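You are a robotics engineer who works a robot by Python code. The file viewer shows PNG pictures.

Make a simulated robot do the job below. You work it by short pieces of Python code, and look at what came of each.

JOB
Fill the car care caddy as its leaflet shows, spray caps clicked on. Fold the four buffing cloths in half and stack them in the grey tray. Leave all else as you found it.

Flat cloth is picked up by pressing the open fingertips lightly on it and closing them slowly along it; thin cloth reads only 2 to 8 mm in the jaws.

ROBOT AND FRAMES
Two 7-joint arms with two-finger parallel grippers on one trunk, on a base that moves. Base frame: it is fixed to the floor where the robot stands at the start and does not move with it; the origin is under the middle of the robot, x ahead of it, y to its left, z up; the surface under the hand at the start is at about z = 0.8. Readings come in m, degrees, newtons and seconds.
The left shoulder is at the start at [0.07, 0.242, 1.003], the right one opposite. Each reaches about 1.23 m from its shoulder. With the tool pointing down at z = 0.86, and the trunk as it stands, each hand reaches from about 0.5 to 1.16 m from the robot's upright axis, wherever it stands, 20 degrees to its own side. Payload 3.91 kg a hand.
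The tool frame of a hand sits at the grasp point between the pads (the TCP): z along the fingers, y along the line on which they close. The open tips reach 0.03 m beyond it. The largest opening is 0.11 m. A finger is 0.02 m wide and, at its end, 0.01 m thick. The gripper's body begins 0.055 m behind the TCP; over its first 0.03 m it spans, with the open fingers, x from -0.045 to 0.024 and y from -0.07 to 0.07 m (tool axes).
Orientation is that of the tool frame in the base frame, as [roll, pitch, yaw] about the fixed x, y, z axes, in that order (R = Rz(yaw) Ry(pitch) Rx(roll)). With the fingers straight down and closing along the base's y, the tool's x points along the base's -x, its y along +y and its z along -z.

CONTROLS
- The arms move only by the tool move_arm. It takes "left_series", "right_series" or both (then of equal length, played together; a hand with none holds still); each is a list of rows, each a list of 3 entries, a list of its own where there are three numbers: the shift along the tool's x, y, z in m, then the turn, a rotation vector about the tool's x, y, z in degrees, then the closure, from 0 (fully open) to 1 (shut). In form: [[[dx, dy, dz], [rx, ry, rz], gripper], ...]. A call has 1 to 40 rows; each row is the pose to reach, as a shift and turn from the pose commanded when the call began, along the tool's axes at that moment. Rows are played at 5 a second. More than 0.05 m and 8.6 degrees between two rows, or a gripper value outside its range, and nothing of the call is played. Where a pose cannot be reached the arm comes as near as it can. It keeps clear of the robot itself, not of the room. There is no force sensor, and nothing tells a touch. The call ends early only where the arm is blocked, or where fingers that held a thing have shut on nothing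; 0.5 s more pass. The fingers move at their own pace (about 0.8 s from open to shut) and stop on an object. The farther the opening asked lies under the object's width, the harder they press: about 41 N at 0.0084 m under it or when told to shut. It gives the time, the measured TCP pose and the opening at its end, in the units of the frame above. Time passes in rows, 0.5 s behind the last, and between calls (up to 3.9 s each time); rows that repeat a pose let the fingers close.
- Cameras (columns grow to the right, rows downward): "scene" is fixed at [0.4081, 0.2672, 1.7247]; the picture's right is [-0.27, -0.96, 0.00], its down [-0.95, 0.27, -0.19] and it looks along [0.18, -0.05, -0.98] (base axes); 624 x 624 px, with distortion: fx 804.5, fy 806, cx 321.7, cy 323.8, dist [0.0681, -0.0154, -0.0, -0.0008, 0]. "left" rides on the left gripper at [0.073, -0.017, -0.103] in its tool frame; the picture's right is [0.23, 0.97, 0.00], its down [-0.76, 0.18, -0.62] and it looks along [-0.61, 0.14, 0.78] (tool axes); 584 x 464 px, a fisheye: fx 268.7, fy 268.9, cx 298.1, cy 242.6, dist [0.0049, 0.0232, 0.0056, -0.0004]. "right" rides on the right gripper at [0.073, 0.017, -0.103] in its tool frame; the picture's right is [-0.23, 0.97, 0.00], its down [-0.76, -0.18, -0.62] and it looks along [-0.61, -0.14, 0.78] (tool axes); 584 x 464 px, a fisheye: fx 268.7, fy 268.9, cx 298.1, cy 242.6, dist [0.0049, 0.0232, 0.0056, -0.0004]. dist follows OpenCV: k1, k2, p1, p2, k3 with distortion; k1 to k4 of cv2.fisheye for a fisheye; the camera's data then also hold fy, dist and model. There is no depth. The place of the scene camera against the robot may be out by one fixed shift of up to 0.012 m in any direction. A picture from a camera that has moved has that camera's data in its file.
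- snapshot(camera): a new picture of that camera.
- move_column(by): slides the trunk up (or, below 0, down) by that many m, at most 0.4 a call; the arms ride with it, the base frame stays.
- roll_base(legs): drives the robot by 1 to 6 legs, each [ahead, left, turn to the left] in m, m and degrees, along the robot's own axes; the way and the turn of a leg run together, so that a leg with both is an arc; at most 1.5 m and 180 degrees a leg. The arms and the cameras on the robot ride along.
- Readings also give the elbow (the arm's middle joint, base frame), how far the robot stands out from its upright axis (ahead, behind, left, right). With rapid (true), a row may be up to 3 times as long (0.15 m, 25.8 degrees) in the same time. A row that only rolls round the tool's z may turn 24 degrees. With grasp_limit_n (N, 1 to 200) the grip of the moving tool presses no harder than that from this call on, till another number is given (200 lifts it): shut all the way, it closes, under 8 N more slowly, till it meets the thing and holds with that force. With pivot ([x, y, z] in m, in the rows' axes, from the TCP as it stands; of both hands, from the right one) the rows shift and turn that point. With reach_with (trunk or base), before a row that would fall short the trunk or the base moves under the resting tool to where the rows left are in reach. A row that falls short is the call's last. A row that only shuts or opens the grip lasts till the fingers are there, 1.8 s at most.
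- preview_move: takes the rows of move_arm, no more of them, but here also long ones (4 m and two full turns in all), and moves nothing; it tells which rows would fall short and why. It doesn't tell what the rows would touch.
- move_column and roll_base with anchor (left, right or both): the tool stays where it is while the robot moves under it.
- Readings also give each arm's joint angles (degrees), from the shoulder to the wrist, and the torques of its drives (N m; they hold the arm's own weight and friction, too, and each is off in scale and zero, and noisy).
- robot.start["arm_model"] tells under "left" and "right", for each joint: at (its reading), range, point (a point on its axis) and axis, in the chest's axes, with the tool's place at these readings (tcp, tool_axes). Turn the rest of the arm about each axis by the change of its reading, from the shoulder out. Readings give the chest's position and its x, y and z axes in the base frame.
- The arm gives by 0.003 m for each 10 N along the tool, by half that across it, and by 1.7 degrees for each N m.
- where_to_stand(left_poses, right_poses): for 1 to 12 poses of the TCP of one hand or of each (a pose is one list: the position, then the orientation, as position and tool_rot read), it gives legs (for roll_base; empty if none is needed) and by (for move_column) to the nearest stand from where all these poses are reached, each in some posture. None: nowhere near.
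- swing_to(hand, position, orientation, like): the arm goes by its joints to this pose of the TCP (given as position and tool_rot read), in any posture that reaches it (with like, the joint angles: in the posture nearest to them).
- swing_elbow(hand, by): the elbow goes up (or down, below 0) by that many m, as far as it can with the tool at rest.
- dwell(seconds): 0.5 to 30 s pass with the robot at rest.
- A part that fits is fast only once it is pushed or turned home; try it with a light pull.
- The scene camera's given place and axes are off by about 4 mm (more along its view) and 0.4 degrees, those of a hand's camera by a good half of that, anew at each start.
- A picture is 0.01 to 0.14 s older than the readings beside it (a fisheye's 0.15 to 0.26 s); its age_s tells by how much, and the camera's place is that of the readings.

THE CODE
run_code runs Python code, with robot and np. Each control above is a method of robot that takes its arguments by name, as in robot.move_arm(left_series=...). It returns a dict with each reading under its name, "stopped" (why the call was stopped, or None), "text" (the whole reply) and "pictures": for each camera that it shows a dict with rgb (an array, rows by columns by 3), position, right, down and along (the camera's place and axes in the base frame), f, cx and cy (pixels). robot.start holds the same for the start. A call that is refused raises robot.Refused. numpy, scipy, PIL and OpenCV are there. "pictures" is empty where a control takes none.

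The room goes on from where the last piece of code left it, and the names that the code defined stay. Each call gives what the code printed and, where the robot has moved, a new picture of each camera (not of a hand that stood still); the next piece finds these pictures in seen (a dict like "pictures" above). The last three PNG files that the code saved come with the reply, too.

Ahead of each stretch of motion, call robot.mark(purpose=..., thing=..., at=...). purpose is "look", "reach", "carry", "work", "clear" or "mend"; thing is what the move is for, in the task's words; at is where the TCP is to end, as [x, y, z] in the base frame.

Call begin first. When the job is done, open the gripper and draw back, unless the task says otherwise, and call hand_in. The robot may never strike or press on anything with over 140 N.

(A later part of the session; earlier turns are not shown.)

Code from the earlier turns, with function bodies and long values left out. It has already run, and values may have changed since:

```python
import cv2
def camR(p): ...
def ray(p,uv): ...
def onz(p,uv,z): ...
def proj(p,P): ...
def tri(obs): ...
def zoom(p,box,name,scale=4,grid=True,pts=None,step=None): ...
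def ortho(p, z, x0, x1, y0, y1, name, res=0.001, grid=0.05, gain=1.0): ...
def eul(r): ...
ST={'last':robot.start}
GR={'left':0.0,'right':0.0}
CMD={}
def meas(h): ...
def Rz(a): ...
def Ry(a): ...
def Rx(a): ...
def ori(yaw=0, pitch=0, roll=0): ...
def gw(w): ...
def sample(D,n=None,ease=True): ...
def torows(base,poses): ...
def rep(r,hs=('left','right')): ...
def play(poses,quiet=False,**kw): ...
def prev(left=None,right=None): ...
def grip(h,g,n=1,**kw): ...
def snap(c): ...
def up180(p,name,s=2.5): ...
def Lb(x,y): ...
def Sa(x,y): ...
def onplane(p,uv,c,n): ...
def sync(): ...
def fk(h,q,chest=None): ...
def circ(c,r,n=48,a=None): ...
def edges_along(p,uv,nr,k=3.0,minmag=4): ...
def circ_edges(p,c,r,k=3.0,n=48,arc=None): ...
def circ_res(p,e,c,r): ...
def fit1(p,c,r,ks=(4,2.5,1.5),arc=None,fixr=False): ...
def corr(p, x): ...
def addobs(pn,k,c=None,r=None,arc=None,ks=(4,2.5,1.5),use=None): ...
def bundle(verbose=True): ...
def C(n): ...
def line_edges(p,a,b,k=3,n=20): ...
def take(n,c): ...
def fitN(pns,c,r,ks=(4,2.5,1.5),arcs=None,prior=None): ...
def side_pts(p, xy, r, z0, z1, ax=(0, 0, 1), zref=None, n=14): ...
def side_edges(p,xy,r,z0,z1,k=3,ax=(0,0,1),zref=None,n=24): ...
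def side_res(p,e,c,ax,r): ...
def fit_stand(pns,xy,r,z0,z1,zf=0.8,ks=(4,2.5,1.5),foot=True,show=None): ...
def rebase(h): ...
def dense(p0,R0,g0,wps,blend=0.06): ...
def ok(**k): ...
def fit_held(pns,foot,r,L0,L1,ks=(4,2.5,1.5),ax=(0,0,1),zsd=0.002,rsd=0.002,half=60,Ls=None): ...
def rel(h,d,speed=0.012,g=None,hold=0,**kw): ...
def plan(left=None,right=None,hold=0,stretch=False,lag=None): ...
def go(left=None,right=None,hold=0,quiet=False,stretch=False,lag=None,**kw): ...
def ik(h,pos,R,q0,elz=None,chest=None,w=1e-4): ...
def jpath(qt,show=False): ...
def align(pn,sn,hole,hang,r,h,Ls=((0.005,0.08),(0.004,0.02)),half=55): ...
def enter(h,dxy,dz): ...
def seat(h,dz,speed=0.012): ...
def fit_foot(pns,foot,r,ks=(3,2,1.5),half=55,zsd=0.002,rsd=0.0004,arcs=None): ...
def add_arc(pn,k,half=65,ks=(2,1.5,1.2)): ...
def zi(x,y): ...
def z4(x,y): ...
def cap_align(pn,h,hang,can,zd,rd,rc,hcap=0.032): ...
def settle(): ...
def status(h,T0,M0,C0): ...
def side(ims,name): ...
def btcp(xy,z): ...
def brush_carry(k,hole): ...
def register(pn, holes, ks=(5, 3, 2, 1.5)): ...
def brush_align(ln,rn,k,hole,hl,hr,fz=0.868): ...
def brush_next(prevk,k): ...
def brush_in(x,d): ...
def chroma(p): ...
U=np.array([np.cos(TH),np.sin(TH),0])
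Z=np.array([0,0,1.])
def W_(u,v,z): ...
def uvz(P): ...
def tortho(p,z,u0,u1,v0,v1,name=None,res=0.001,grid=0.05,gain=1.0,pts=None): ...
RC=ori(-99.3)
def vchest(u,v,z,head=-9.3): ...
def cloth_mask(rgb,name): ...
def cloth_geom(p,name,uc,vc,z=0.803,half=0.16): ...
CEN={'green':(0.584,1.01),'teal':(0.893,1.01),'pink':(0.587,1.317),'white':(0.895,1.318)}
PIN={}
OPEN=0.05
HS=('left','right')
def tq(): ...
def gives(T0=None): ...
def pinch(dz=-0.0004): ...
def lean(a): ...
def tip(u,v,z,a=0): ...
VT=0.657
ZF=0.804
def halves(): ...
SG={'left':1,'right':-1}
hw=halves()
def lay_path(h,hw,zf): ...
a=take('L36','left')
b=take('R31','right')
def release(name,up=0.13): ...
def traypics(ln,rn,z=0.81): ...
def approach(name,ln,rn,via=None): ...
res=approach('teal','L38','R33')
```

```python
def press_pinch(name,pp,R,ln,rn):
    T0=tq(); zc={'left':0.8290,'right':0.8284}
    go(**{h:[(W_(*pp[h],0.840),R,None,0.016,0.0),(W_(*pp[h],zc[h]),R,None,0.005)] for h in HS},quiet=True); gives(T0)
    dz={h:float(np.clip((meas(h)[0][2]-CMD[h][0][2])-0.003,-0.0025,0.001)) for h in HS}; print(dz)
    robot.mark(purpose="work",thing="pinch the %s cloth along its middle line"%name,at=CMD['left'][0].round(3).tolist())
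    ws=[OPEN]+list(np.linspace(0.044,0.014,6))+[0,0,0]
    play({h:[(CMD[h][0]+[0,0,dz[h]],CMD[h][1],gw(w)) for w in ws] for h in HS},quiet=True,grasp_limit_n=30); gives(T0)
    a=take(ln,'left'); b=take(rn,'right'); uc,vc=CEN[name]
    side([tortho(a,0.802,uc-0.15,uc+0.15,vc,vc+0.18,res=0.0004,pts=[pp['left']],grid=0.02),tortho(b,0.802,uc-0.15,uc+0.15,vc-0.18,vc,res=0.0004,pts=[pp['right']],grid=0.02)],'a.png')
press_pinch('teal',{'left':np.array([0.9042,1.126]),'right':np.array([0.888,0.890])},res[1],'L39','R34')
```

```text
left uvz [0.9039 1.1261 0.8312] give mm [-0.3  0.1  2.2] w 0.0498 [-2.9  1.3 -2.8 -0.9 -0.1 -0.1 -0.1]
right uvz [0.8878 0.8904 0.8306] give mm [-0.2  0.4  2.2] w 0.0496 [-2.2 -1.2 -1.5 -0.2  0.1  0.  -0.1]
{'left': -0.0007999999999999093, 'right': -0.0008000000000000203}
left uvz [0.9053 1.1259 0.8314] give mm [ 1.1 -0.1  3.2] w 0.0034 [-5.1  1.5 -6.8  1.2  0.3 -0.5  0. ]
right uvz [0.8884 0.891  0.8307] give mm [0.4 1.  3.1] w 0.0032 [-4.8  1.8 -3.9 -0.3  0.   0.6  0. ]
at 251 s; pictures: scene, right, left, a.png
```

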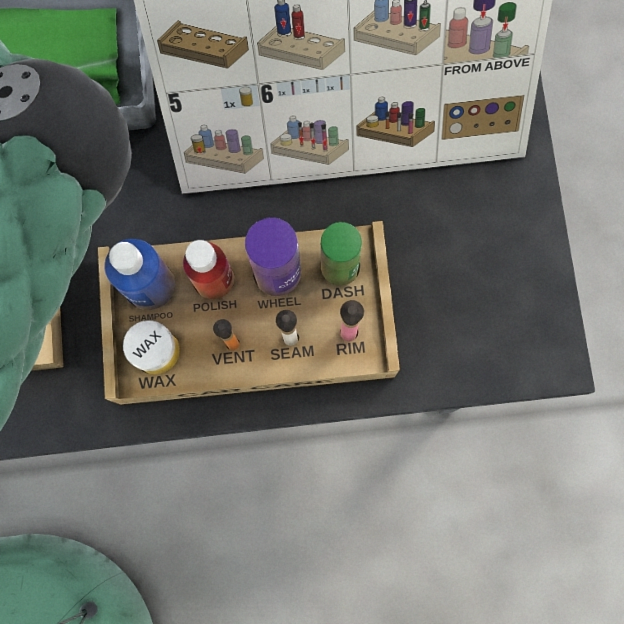

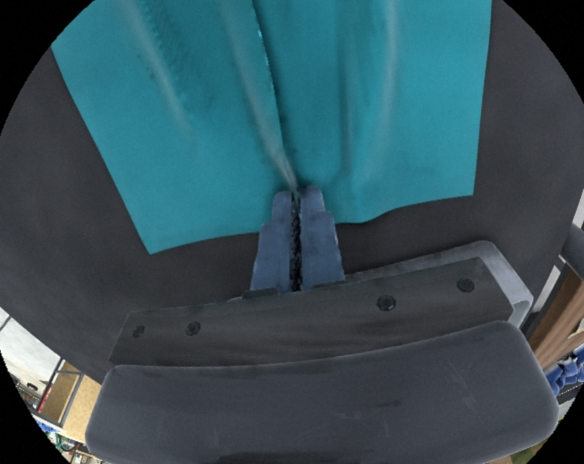

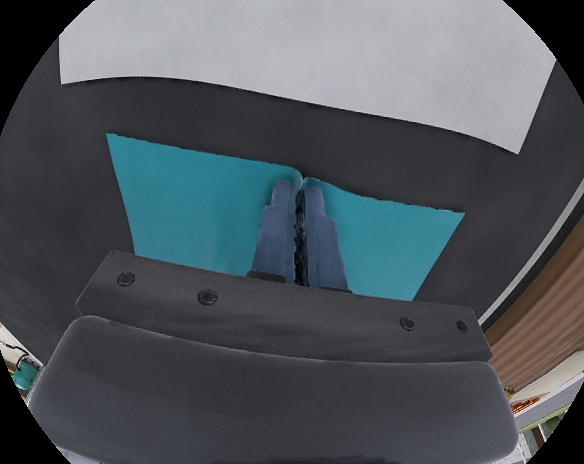

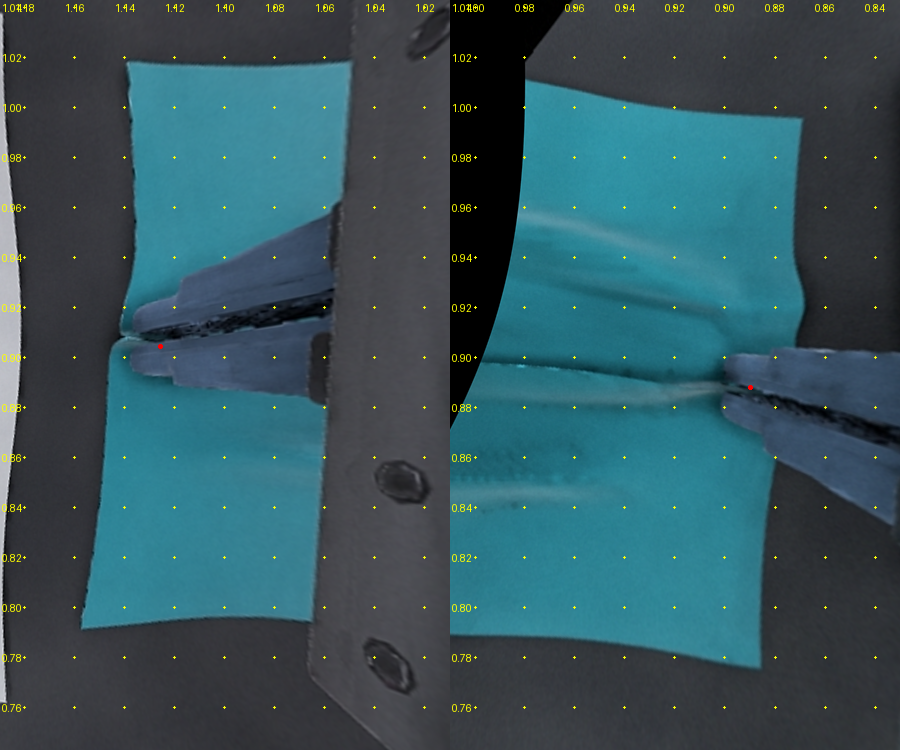

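```python
VT=0.659
def fold_carry(name,zf,ln,rn):
    if min(ST['last'][h+'_width'] for h in HS)<0.0015: print('no cloth'); return False
    hw=np.linalg.norm(CMD['left'][0][:2]-CMD['right'][0][:2])/2
    lift={h:[(CMD[h][0]+0.05*Z,None,None,0.016),(np.r_[CMD[h][0][:2],1.0],None,None,0.03)] for h in HS}
    robot.mark(purpose="work",thing="fold the %s cloth in half by lifting its middle line"%name,at=lift['left'][-1][0].round(3).tolist())
    go(**lift,stretch=True,quiet=True); gives()
    if min(ST['last'][h+'_width'] for h in HS)<0.0015: print('lost'); return False
    sync(); mid=(CMD['left'][0]+CMD['right'][0])/2; tgt=W_(0.985,VT,1.035); d=tgt-mid; d[2]=0; d/=np.linalg.norm(d)
    Wc={h:[(CMD[h][0]+0.035*d+0.036*Z,None,None,0.034,0.03),tip(0.985,VT+SG[h]*hw,1.005)+(None,0.036,0.05),tip(0.992,VT+SG[h]*hw,zf+0.131)+(None,0.02)] for h in HS}
    if not ok(**{h:Wc[h]+lay_path(h,hw,zf) for h in HS}): return False
    robot.mark(purpose="carry",thing="folded %s cloth onto the stack in the grey tray"%name,at=tip(0.875,VT+hw,zf+0.02,30)[0].round(3).tolist())
    # both hands on one clock, so that the cloth stays taut
    Ds={h:dense(*CMD[h],GR[h],Wc[h]) for h in HS}
    n=max(len(sample(D)) for D in Ds.values()); A={h:sample(Ds[h],n) for h in HS}
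    for i in range(n):
        l,r=A['left'][i],A['right'][i]; m=(l[0]+r[0])/2; e=l[0]-r[0]; e[2]=0; e*=hw/np.linalg.norm(e)
        A['left'][i]=(m+e,l[1],l[2]); A['right'][i]=(m-e,r[1],r[2])
    play(A,quiet=True); gives(); sync()
    a=snap('left'); b=snap('right'); side([zoom(a,(200,60,420,260),None,3),zoom(b,(160,0,420,260),None,2.3)],'c.png')
    if min(ST['last'][h+'_width'] for h in HS)<0.0015: print('lost'); return False
    go(**{h:lay_path(h,hw,zf) for h in HS},stretch=True,quiet=True); settle(); gives()
    traypics(ln,rn,zf+0.004); return True
fold_carry('teal',0.809,'L40','R35')
```

```text
left uvz [0.9043 1.1262 1.0006] give mm [0.1 0.2 0.6] w 0.0034 
right uvz [0.8877 0.8902 1.0003] give mm [-0.3  0.2  0.3] w 0.0032 
every row is in reach
left uvz [0.9923 0.7752 0.968 ] give mm [ 0.3 -2.  -2. ] w 0.0034 
right uvz [0.9915 0.5392 0.9682] give mm [-0.5 -1.5 -1.8] w 0.0032 
left uvz [0.8603 0.7775 0.8551] give mm [0.3 0.3 0.1] w 0.0034 
right uvz [0.8599 0.5407 0.8548] give mm [-0.1 -0.  -0.2] w 0.0032
at 260 s; pictures: scene, right, left, c.png, a.png, b.png
```

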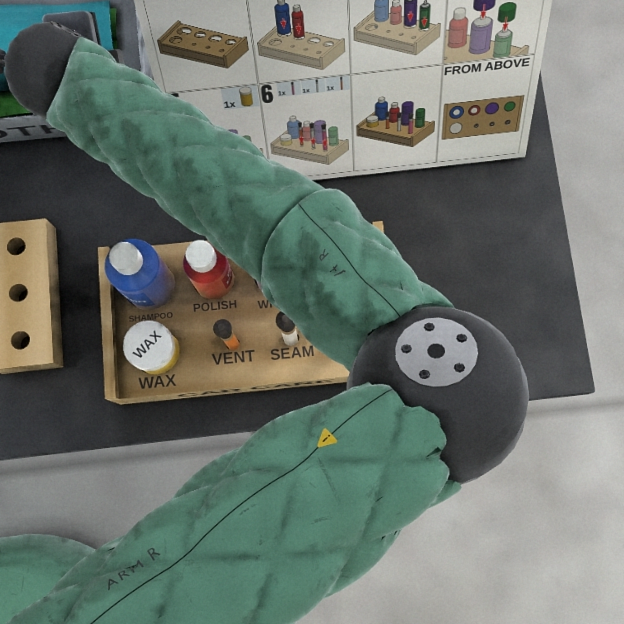

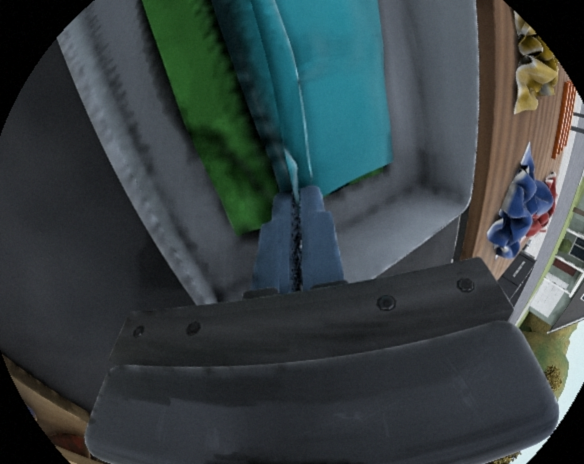

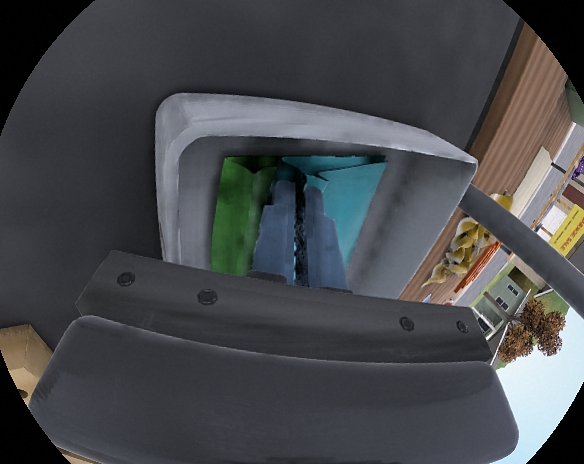

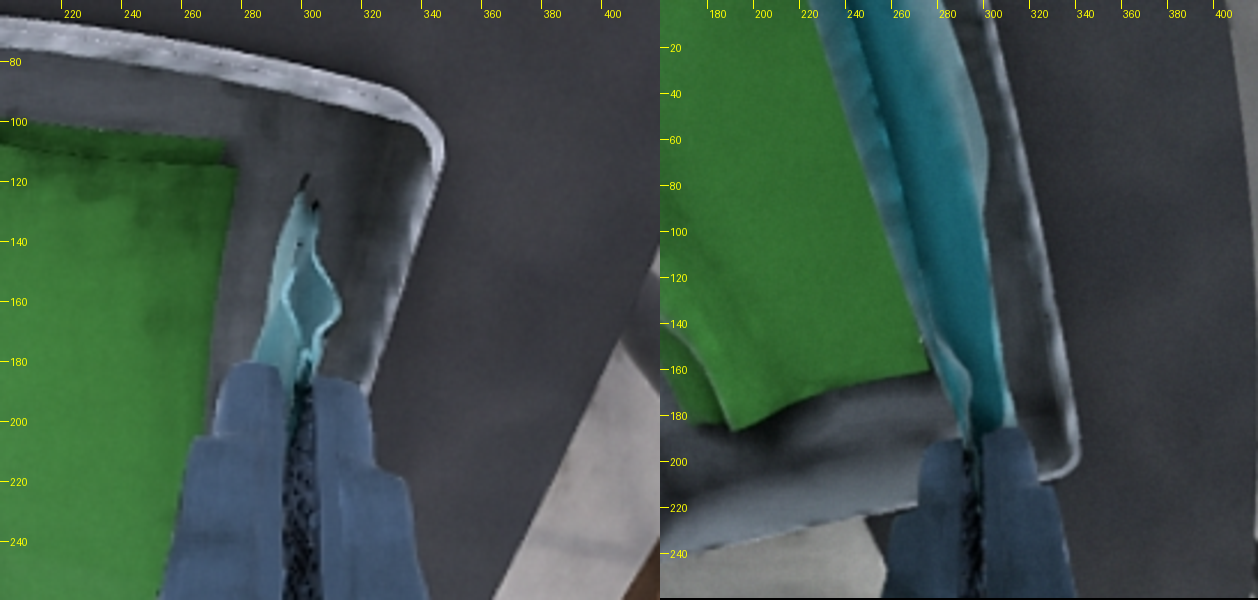

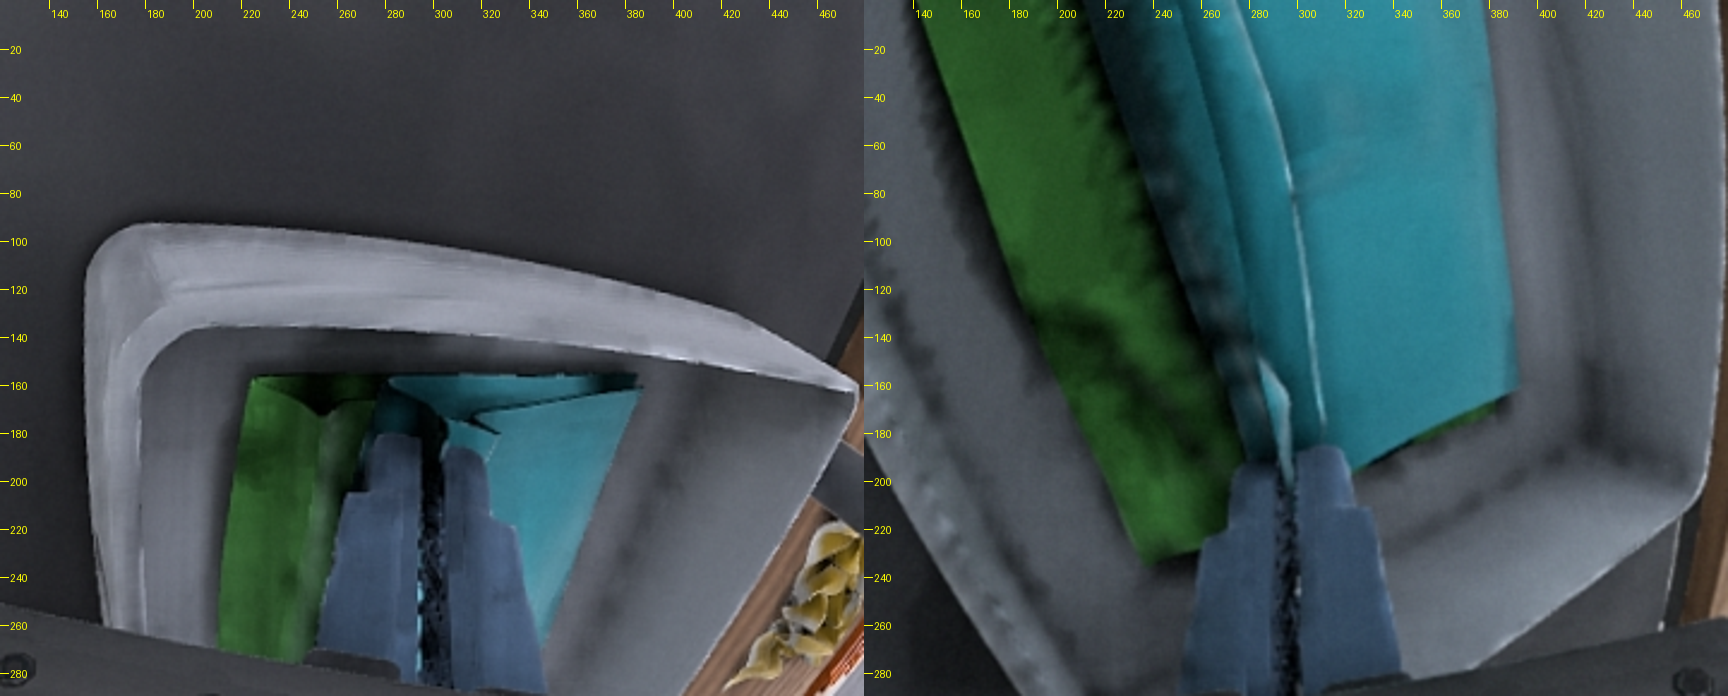

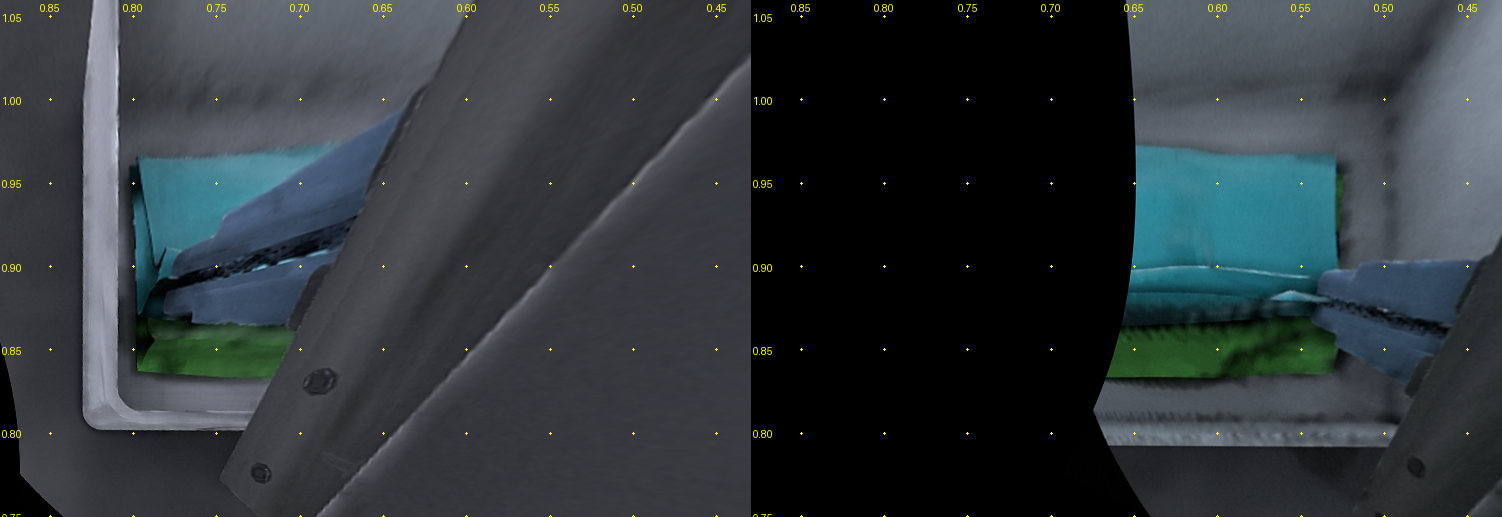

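```python
release('teal'); gives(); traypics('L41','R36')
```

```text
left uvz [0.8894 0.7795 1.0194] give mm [-0.6  2.2 -0.2] w 0.0503 
right uvz [0.8902 0.5423 1.0198] give mm [0.2 1.6 0.2] w 0.0503
at 264 s; pictures: scene, right, left, a.png, b.png
```

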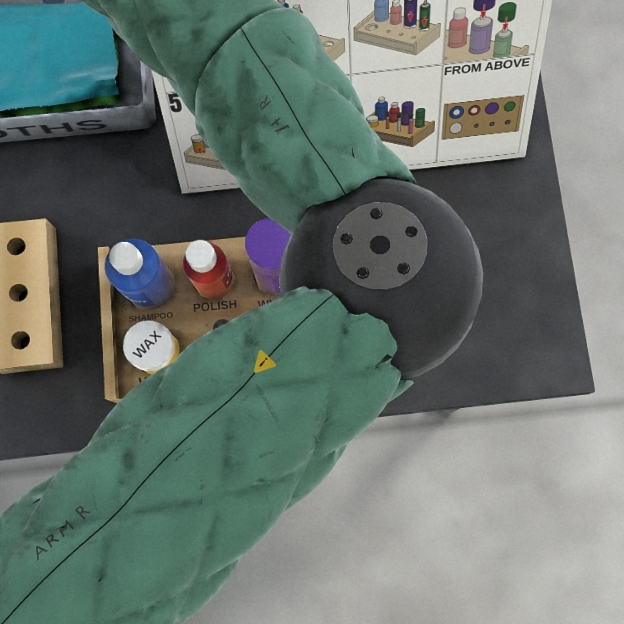

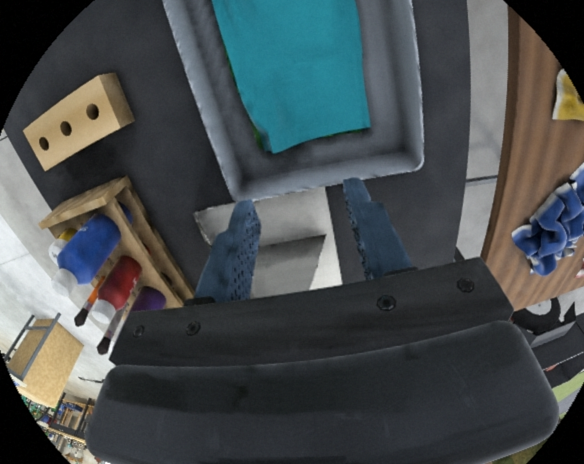

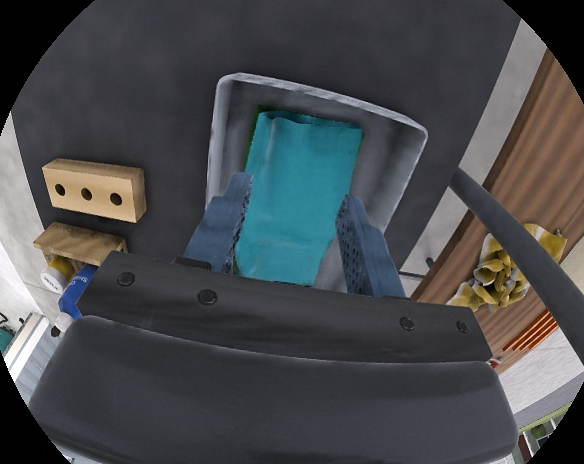

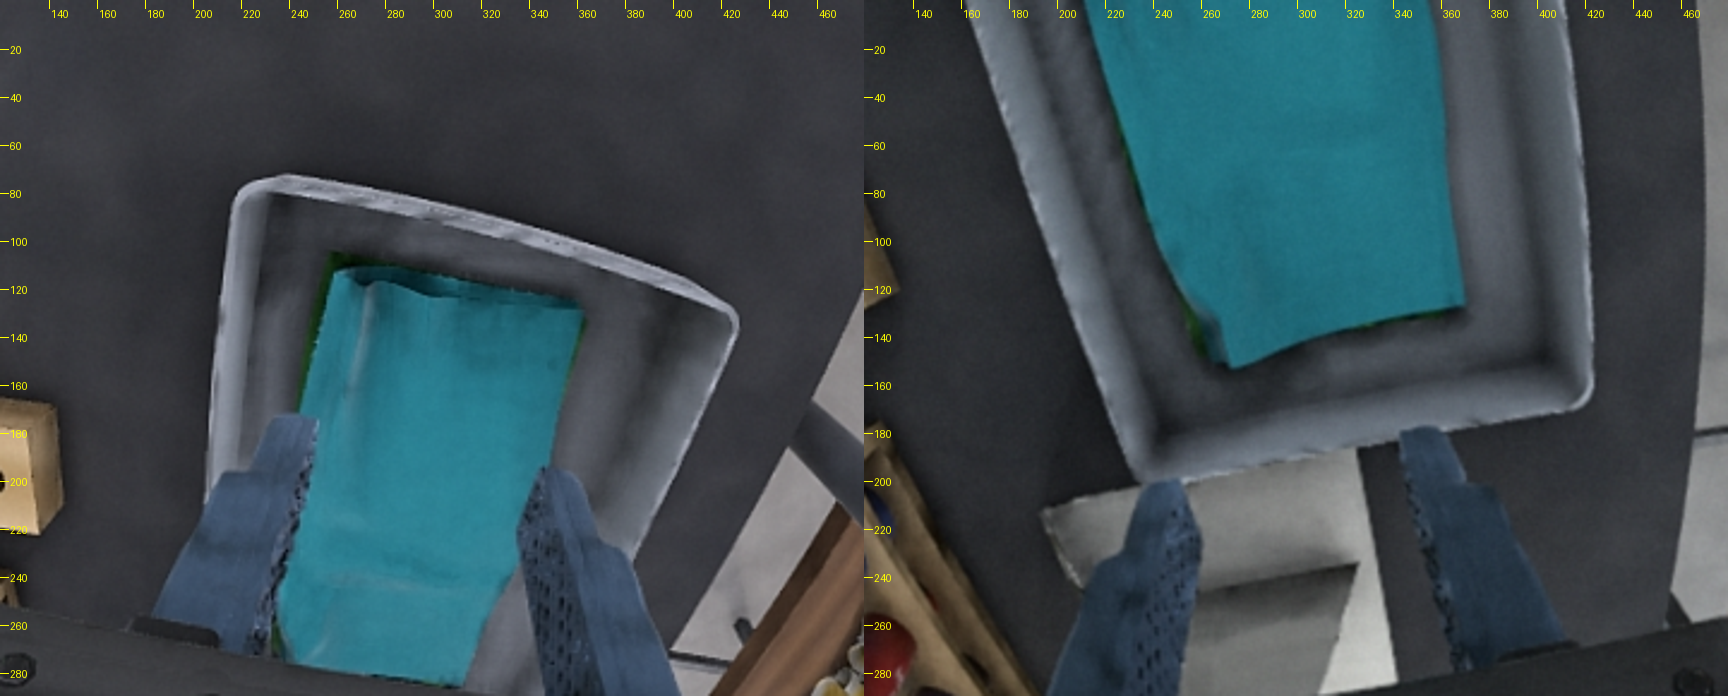

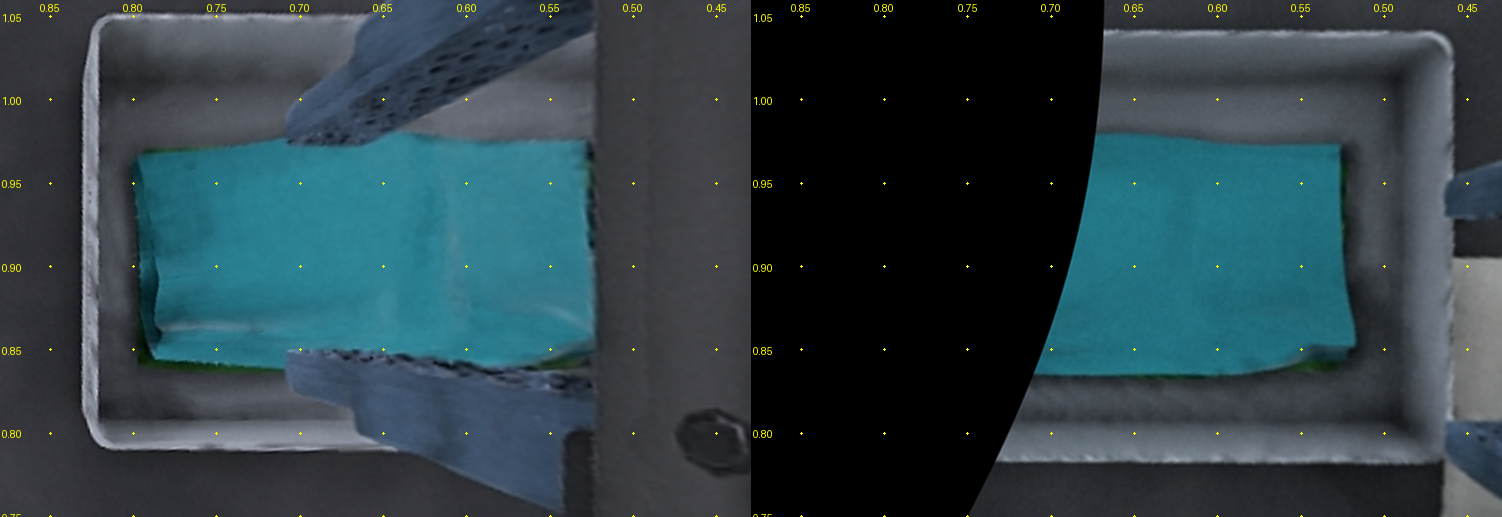

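```python
res=approach('white','L42','R37'); print(res[0] if res else None)
```

```text
every row is in reach
left [1.1099, 1.2707, 0.8523] [179.9, 0.3, 81.5] w 0.0503 q [92.8, 53.4, -121.9, 84.0, 94.9, -60.2, -59.6] el [0.733, 1.513, 1.295]
right [1.0773, 1.0368, 0.8539] [-179.9, 0.2, 81.4] w 0.0503 q [77.9, -2.5, -99.8, 61.3, -96.9, 75.9, -25.5] el [0.762, 0.655, 1.178]
left uvz [0.89   1.4334 0.8523] give mm [0. 0. 0.] w 0.0503 
right uvz [0.8956 1.1973 0.8539] give mm [0. 0. 0.] w 0.0503 
left ends 0.7625 1.0335 length 0.271 mid 0.898 planned [0.8915 1.434 ]
right ends 0.7635 1.032 length 0.2685 mid 0.8978 planned [0.8945 1.197 ]
{'left': array([0.898, 1.434]), 'right': array([0.89775, 1.197  ])}
at 270 s; pictures: scene, right, left, a.png
```

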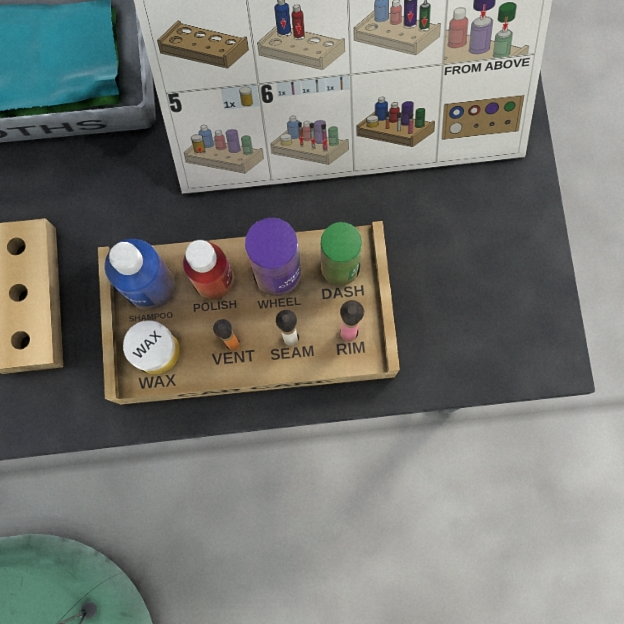

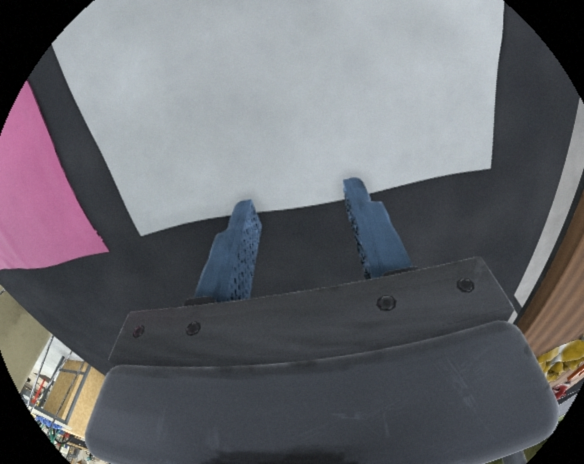

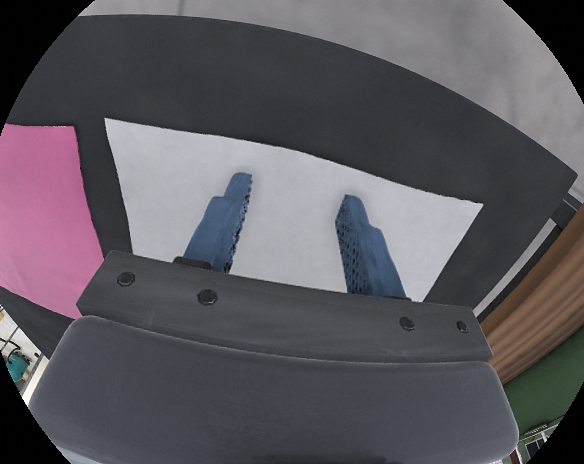

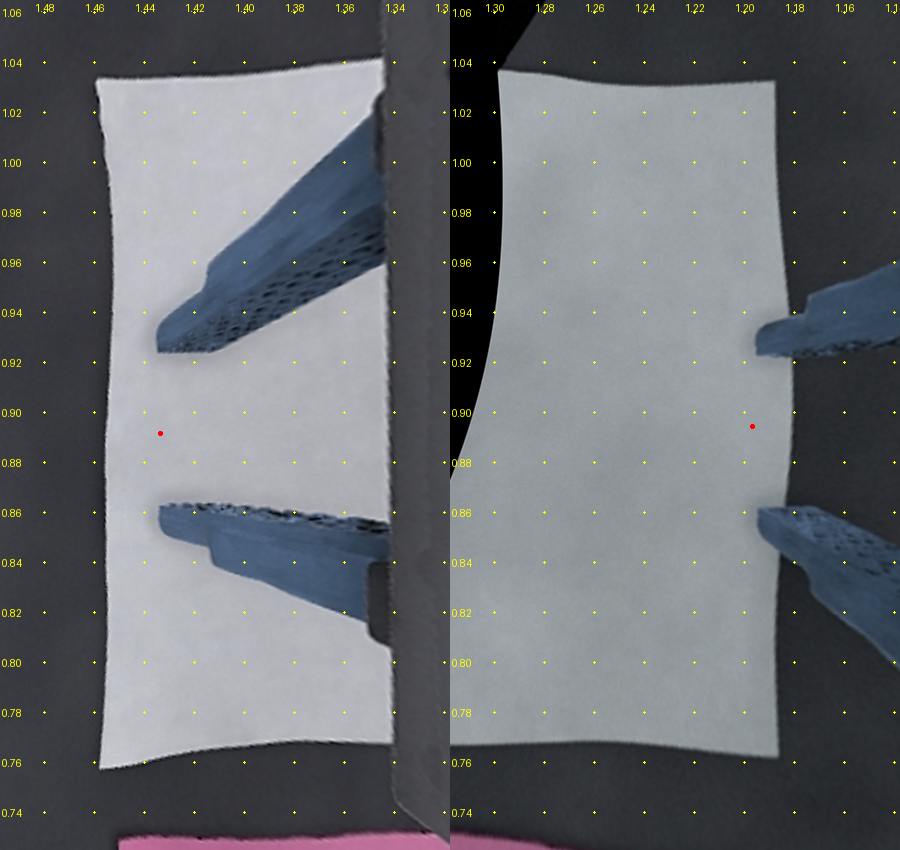

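```python
press_pinch('white',{'left':np.array([0.897,1.437]),'right':np.array([0.8975,1.200])},res[1],'L43','R38')
```

```text
left uvz [0.8971 1.4371 0.8312] give mm [0.1 0.1 2.2] w 0.0503 [-2.1  0.1 -2.  -0.2  0.2  0.  -0.1]
right uvz [0.8977 1.1996 0.8306] give mm [ 0.2 -0.4  2.2] w 0.0503 [-3.4 -1.3 -2.5  0.1  0.3  0.  -0.1]
{'left': -0.0007999999999999093, 'right': -0.0008000000000000203}
left uvz [0.8981 1.4361 0.8312] give mm [ 1.1 -0.9  3. ] w 0.0034 [-4.4  1.4 -4.7 -0.8 -0.1 -0.1 -0.1]
right uvz [0.8974 1.2001 0.8305] give mm [-0.1  0.1  2.9] w 0.0034 [-4.2 -0.4 -3.1 -1.  -0.  -0.4 -0.1]
at 275 s; pictures: scene, right, left, a.png
```

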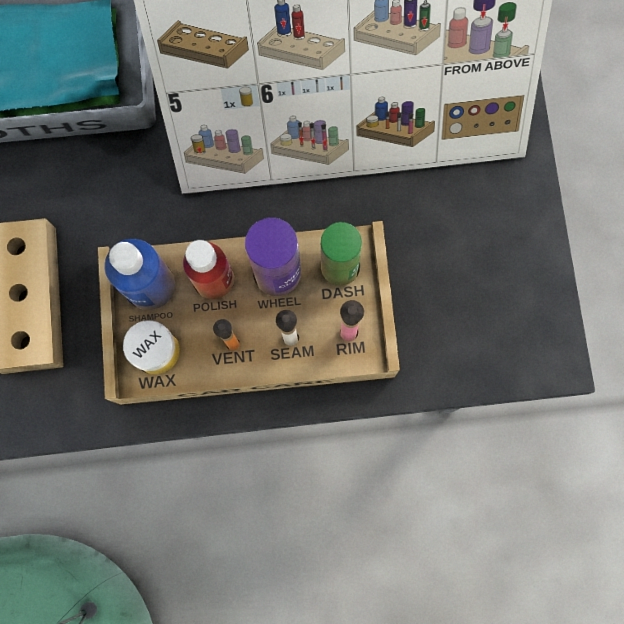

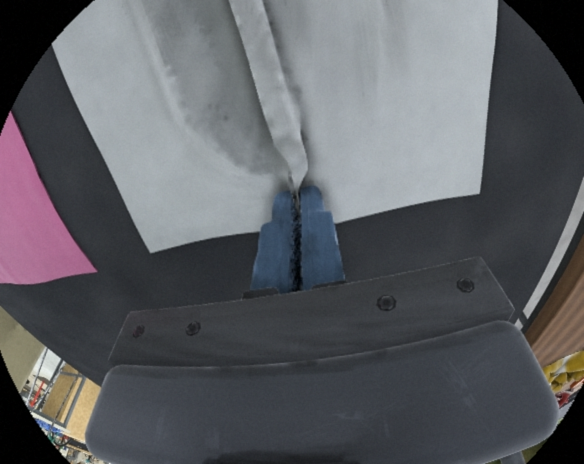

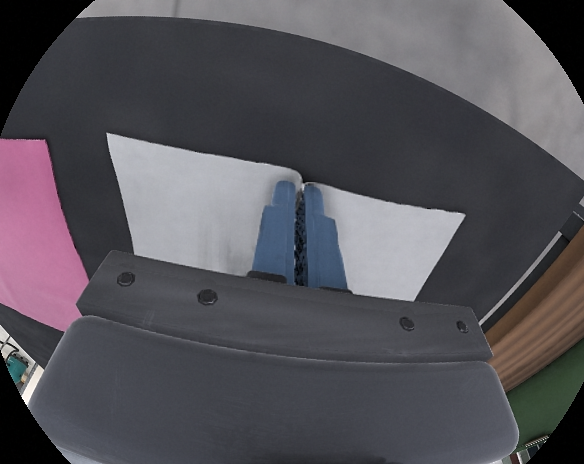

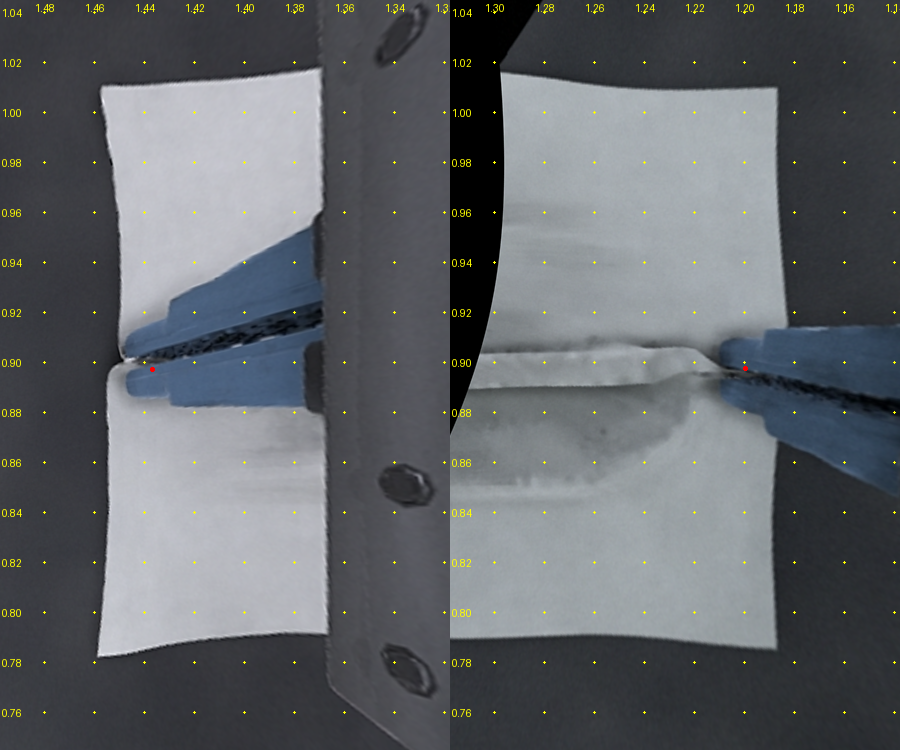

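```python
fold_carry('white',0.814,'L44','R39')
```

```text
left uvz [0.8972 1.4371 1.0008] give mm [0.2 0.1 0.8] w 0.0034 
right uvz [0.8973 1.1996 0.9998] give mm [-0.2 -0.4 -0.2] w 0.0034 
every row is in reach
left uvz [0.9923 0.7747 0.9732] give mm [ 0.3 -2.8 -1.8] w 0.0034 
right uvz [0.9921 0.5394 0.9771] give mm [ 0.1 -1.1  2.1] w 0.0034 
left uvz [0.8606 0.78   0.8604] give mm [0.6 2.5 0.4] w 0.0034 
right uvz [0.8591 0.5409 0.8603] give mm [-0.9  0.4  0.3] w 0.0034
at 287 s; pictures: scene, right, left, c.png, a.png, b.png
```

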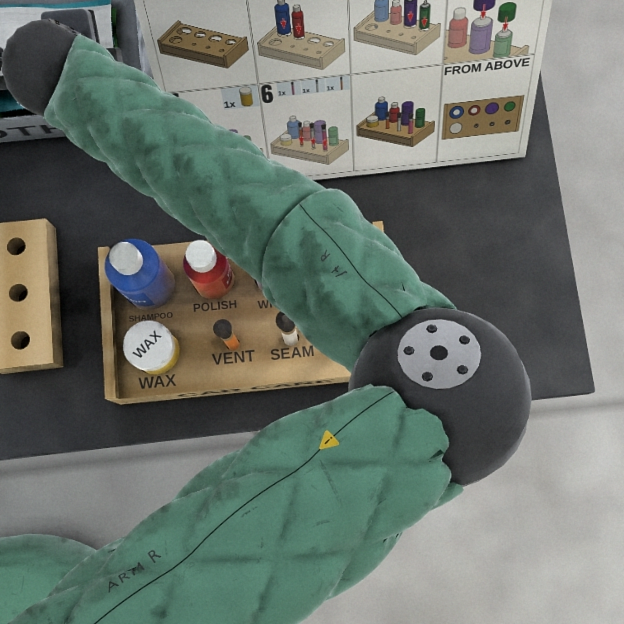

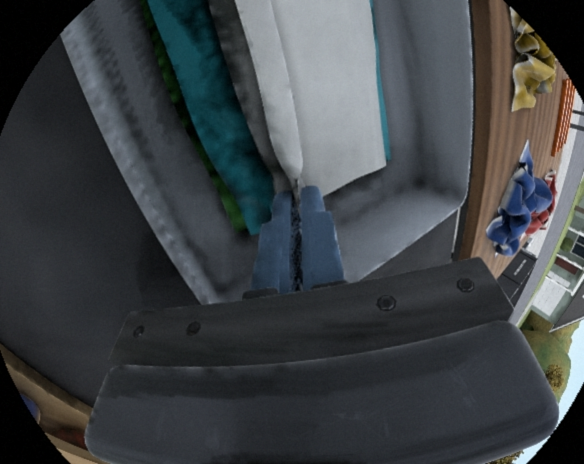

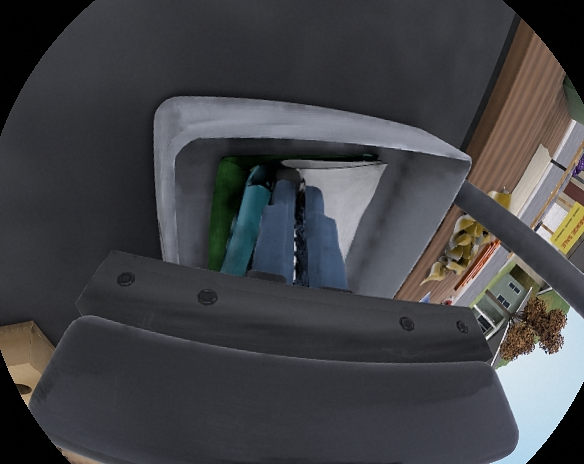

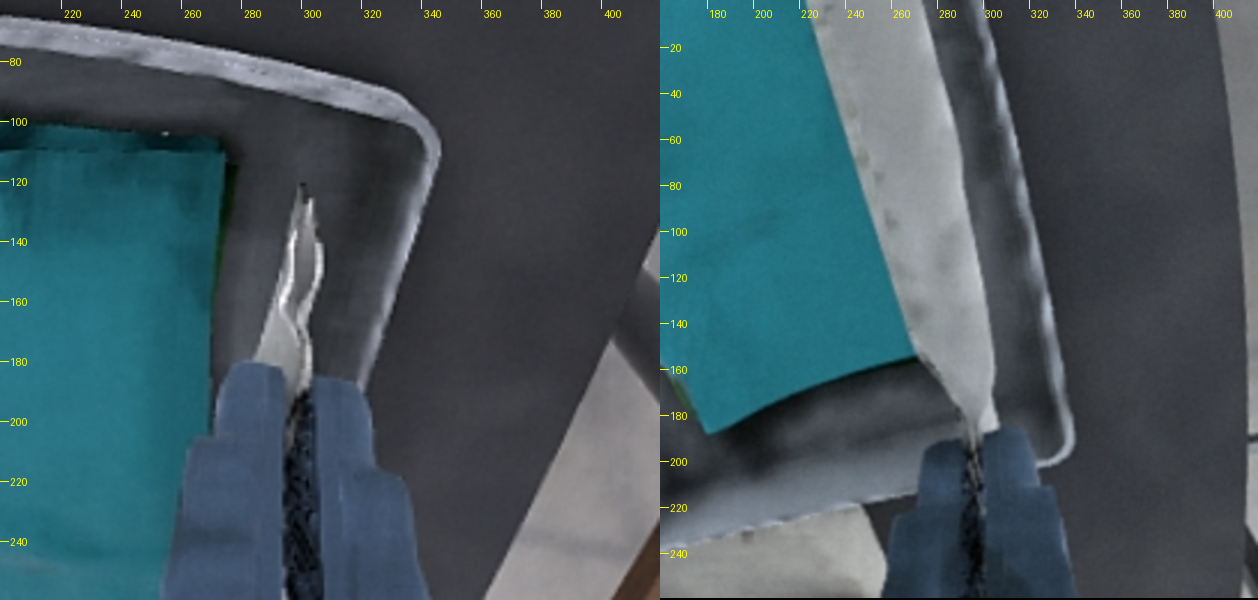

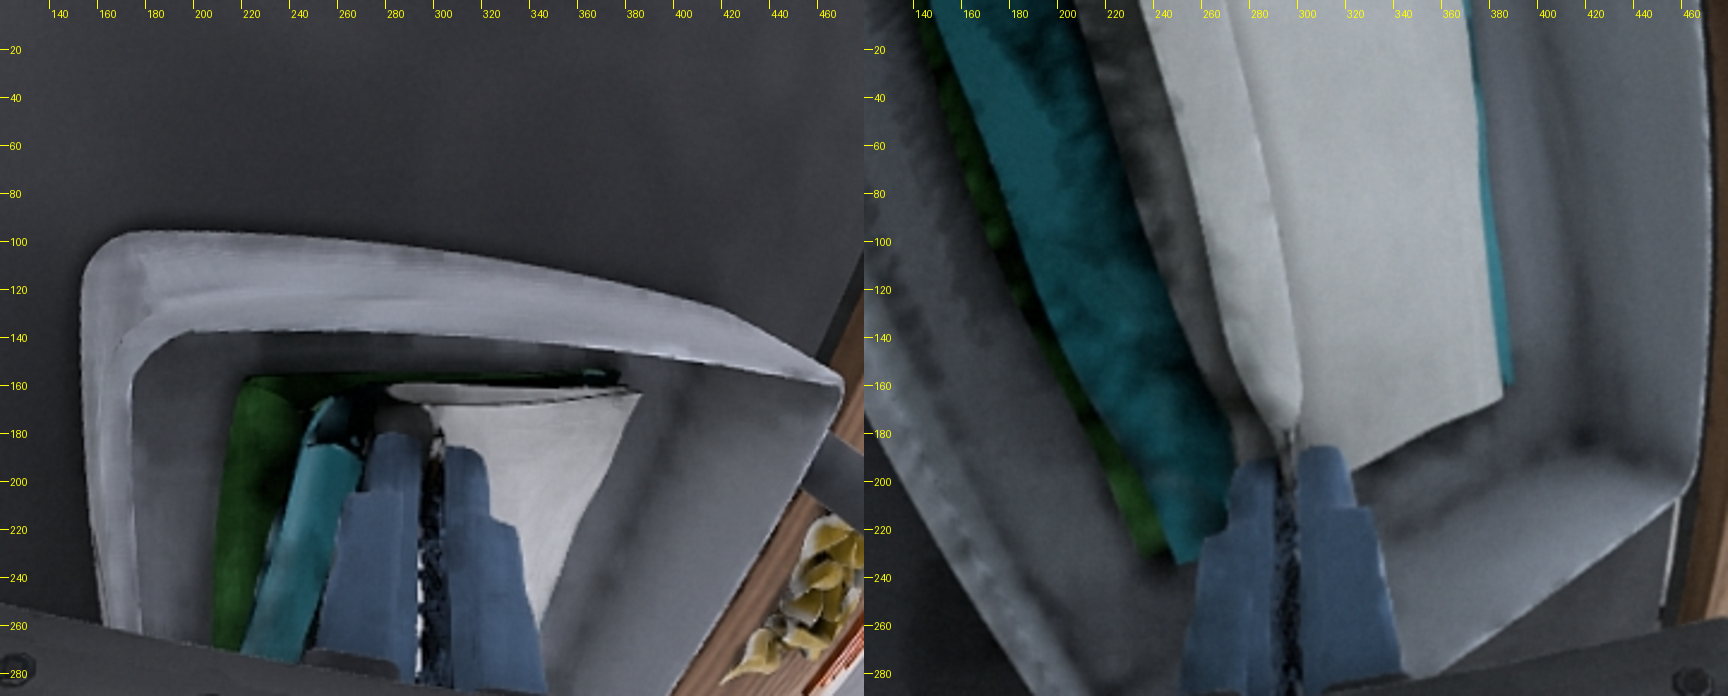

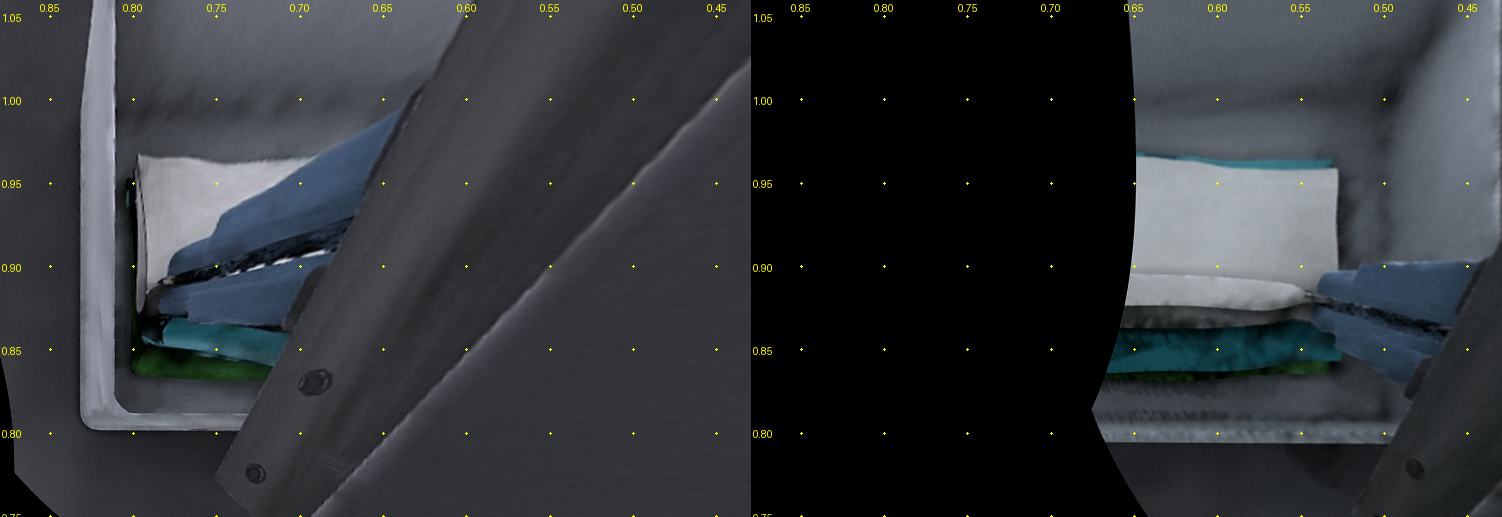

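```python
release('white'); gives(); traypics('L45','R40')
```

```text
left uvz [0.8893 0.781  1.0246] give mm [-0.7  3.5 -0. ] w 0.0504 
right uvz [0.8895 0.5412 1.0249] give mm [-0.5  0.7  0.3] w 0.0503
at 290 s; pictures: scene, right, left, a.png, b.png
```

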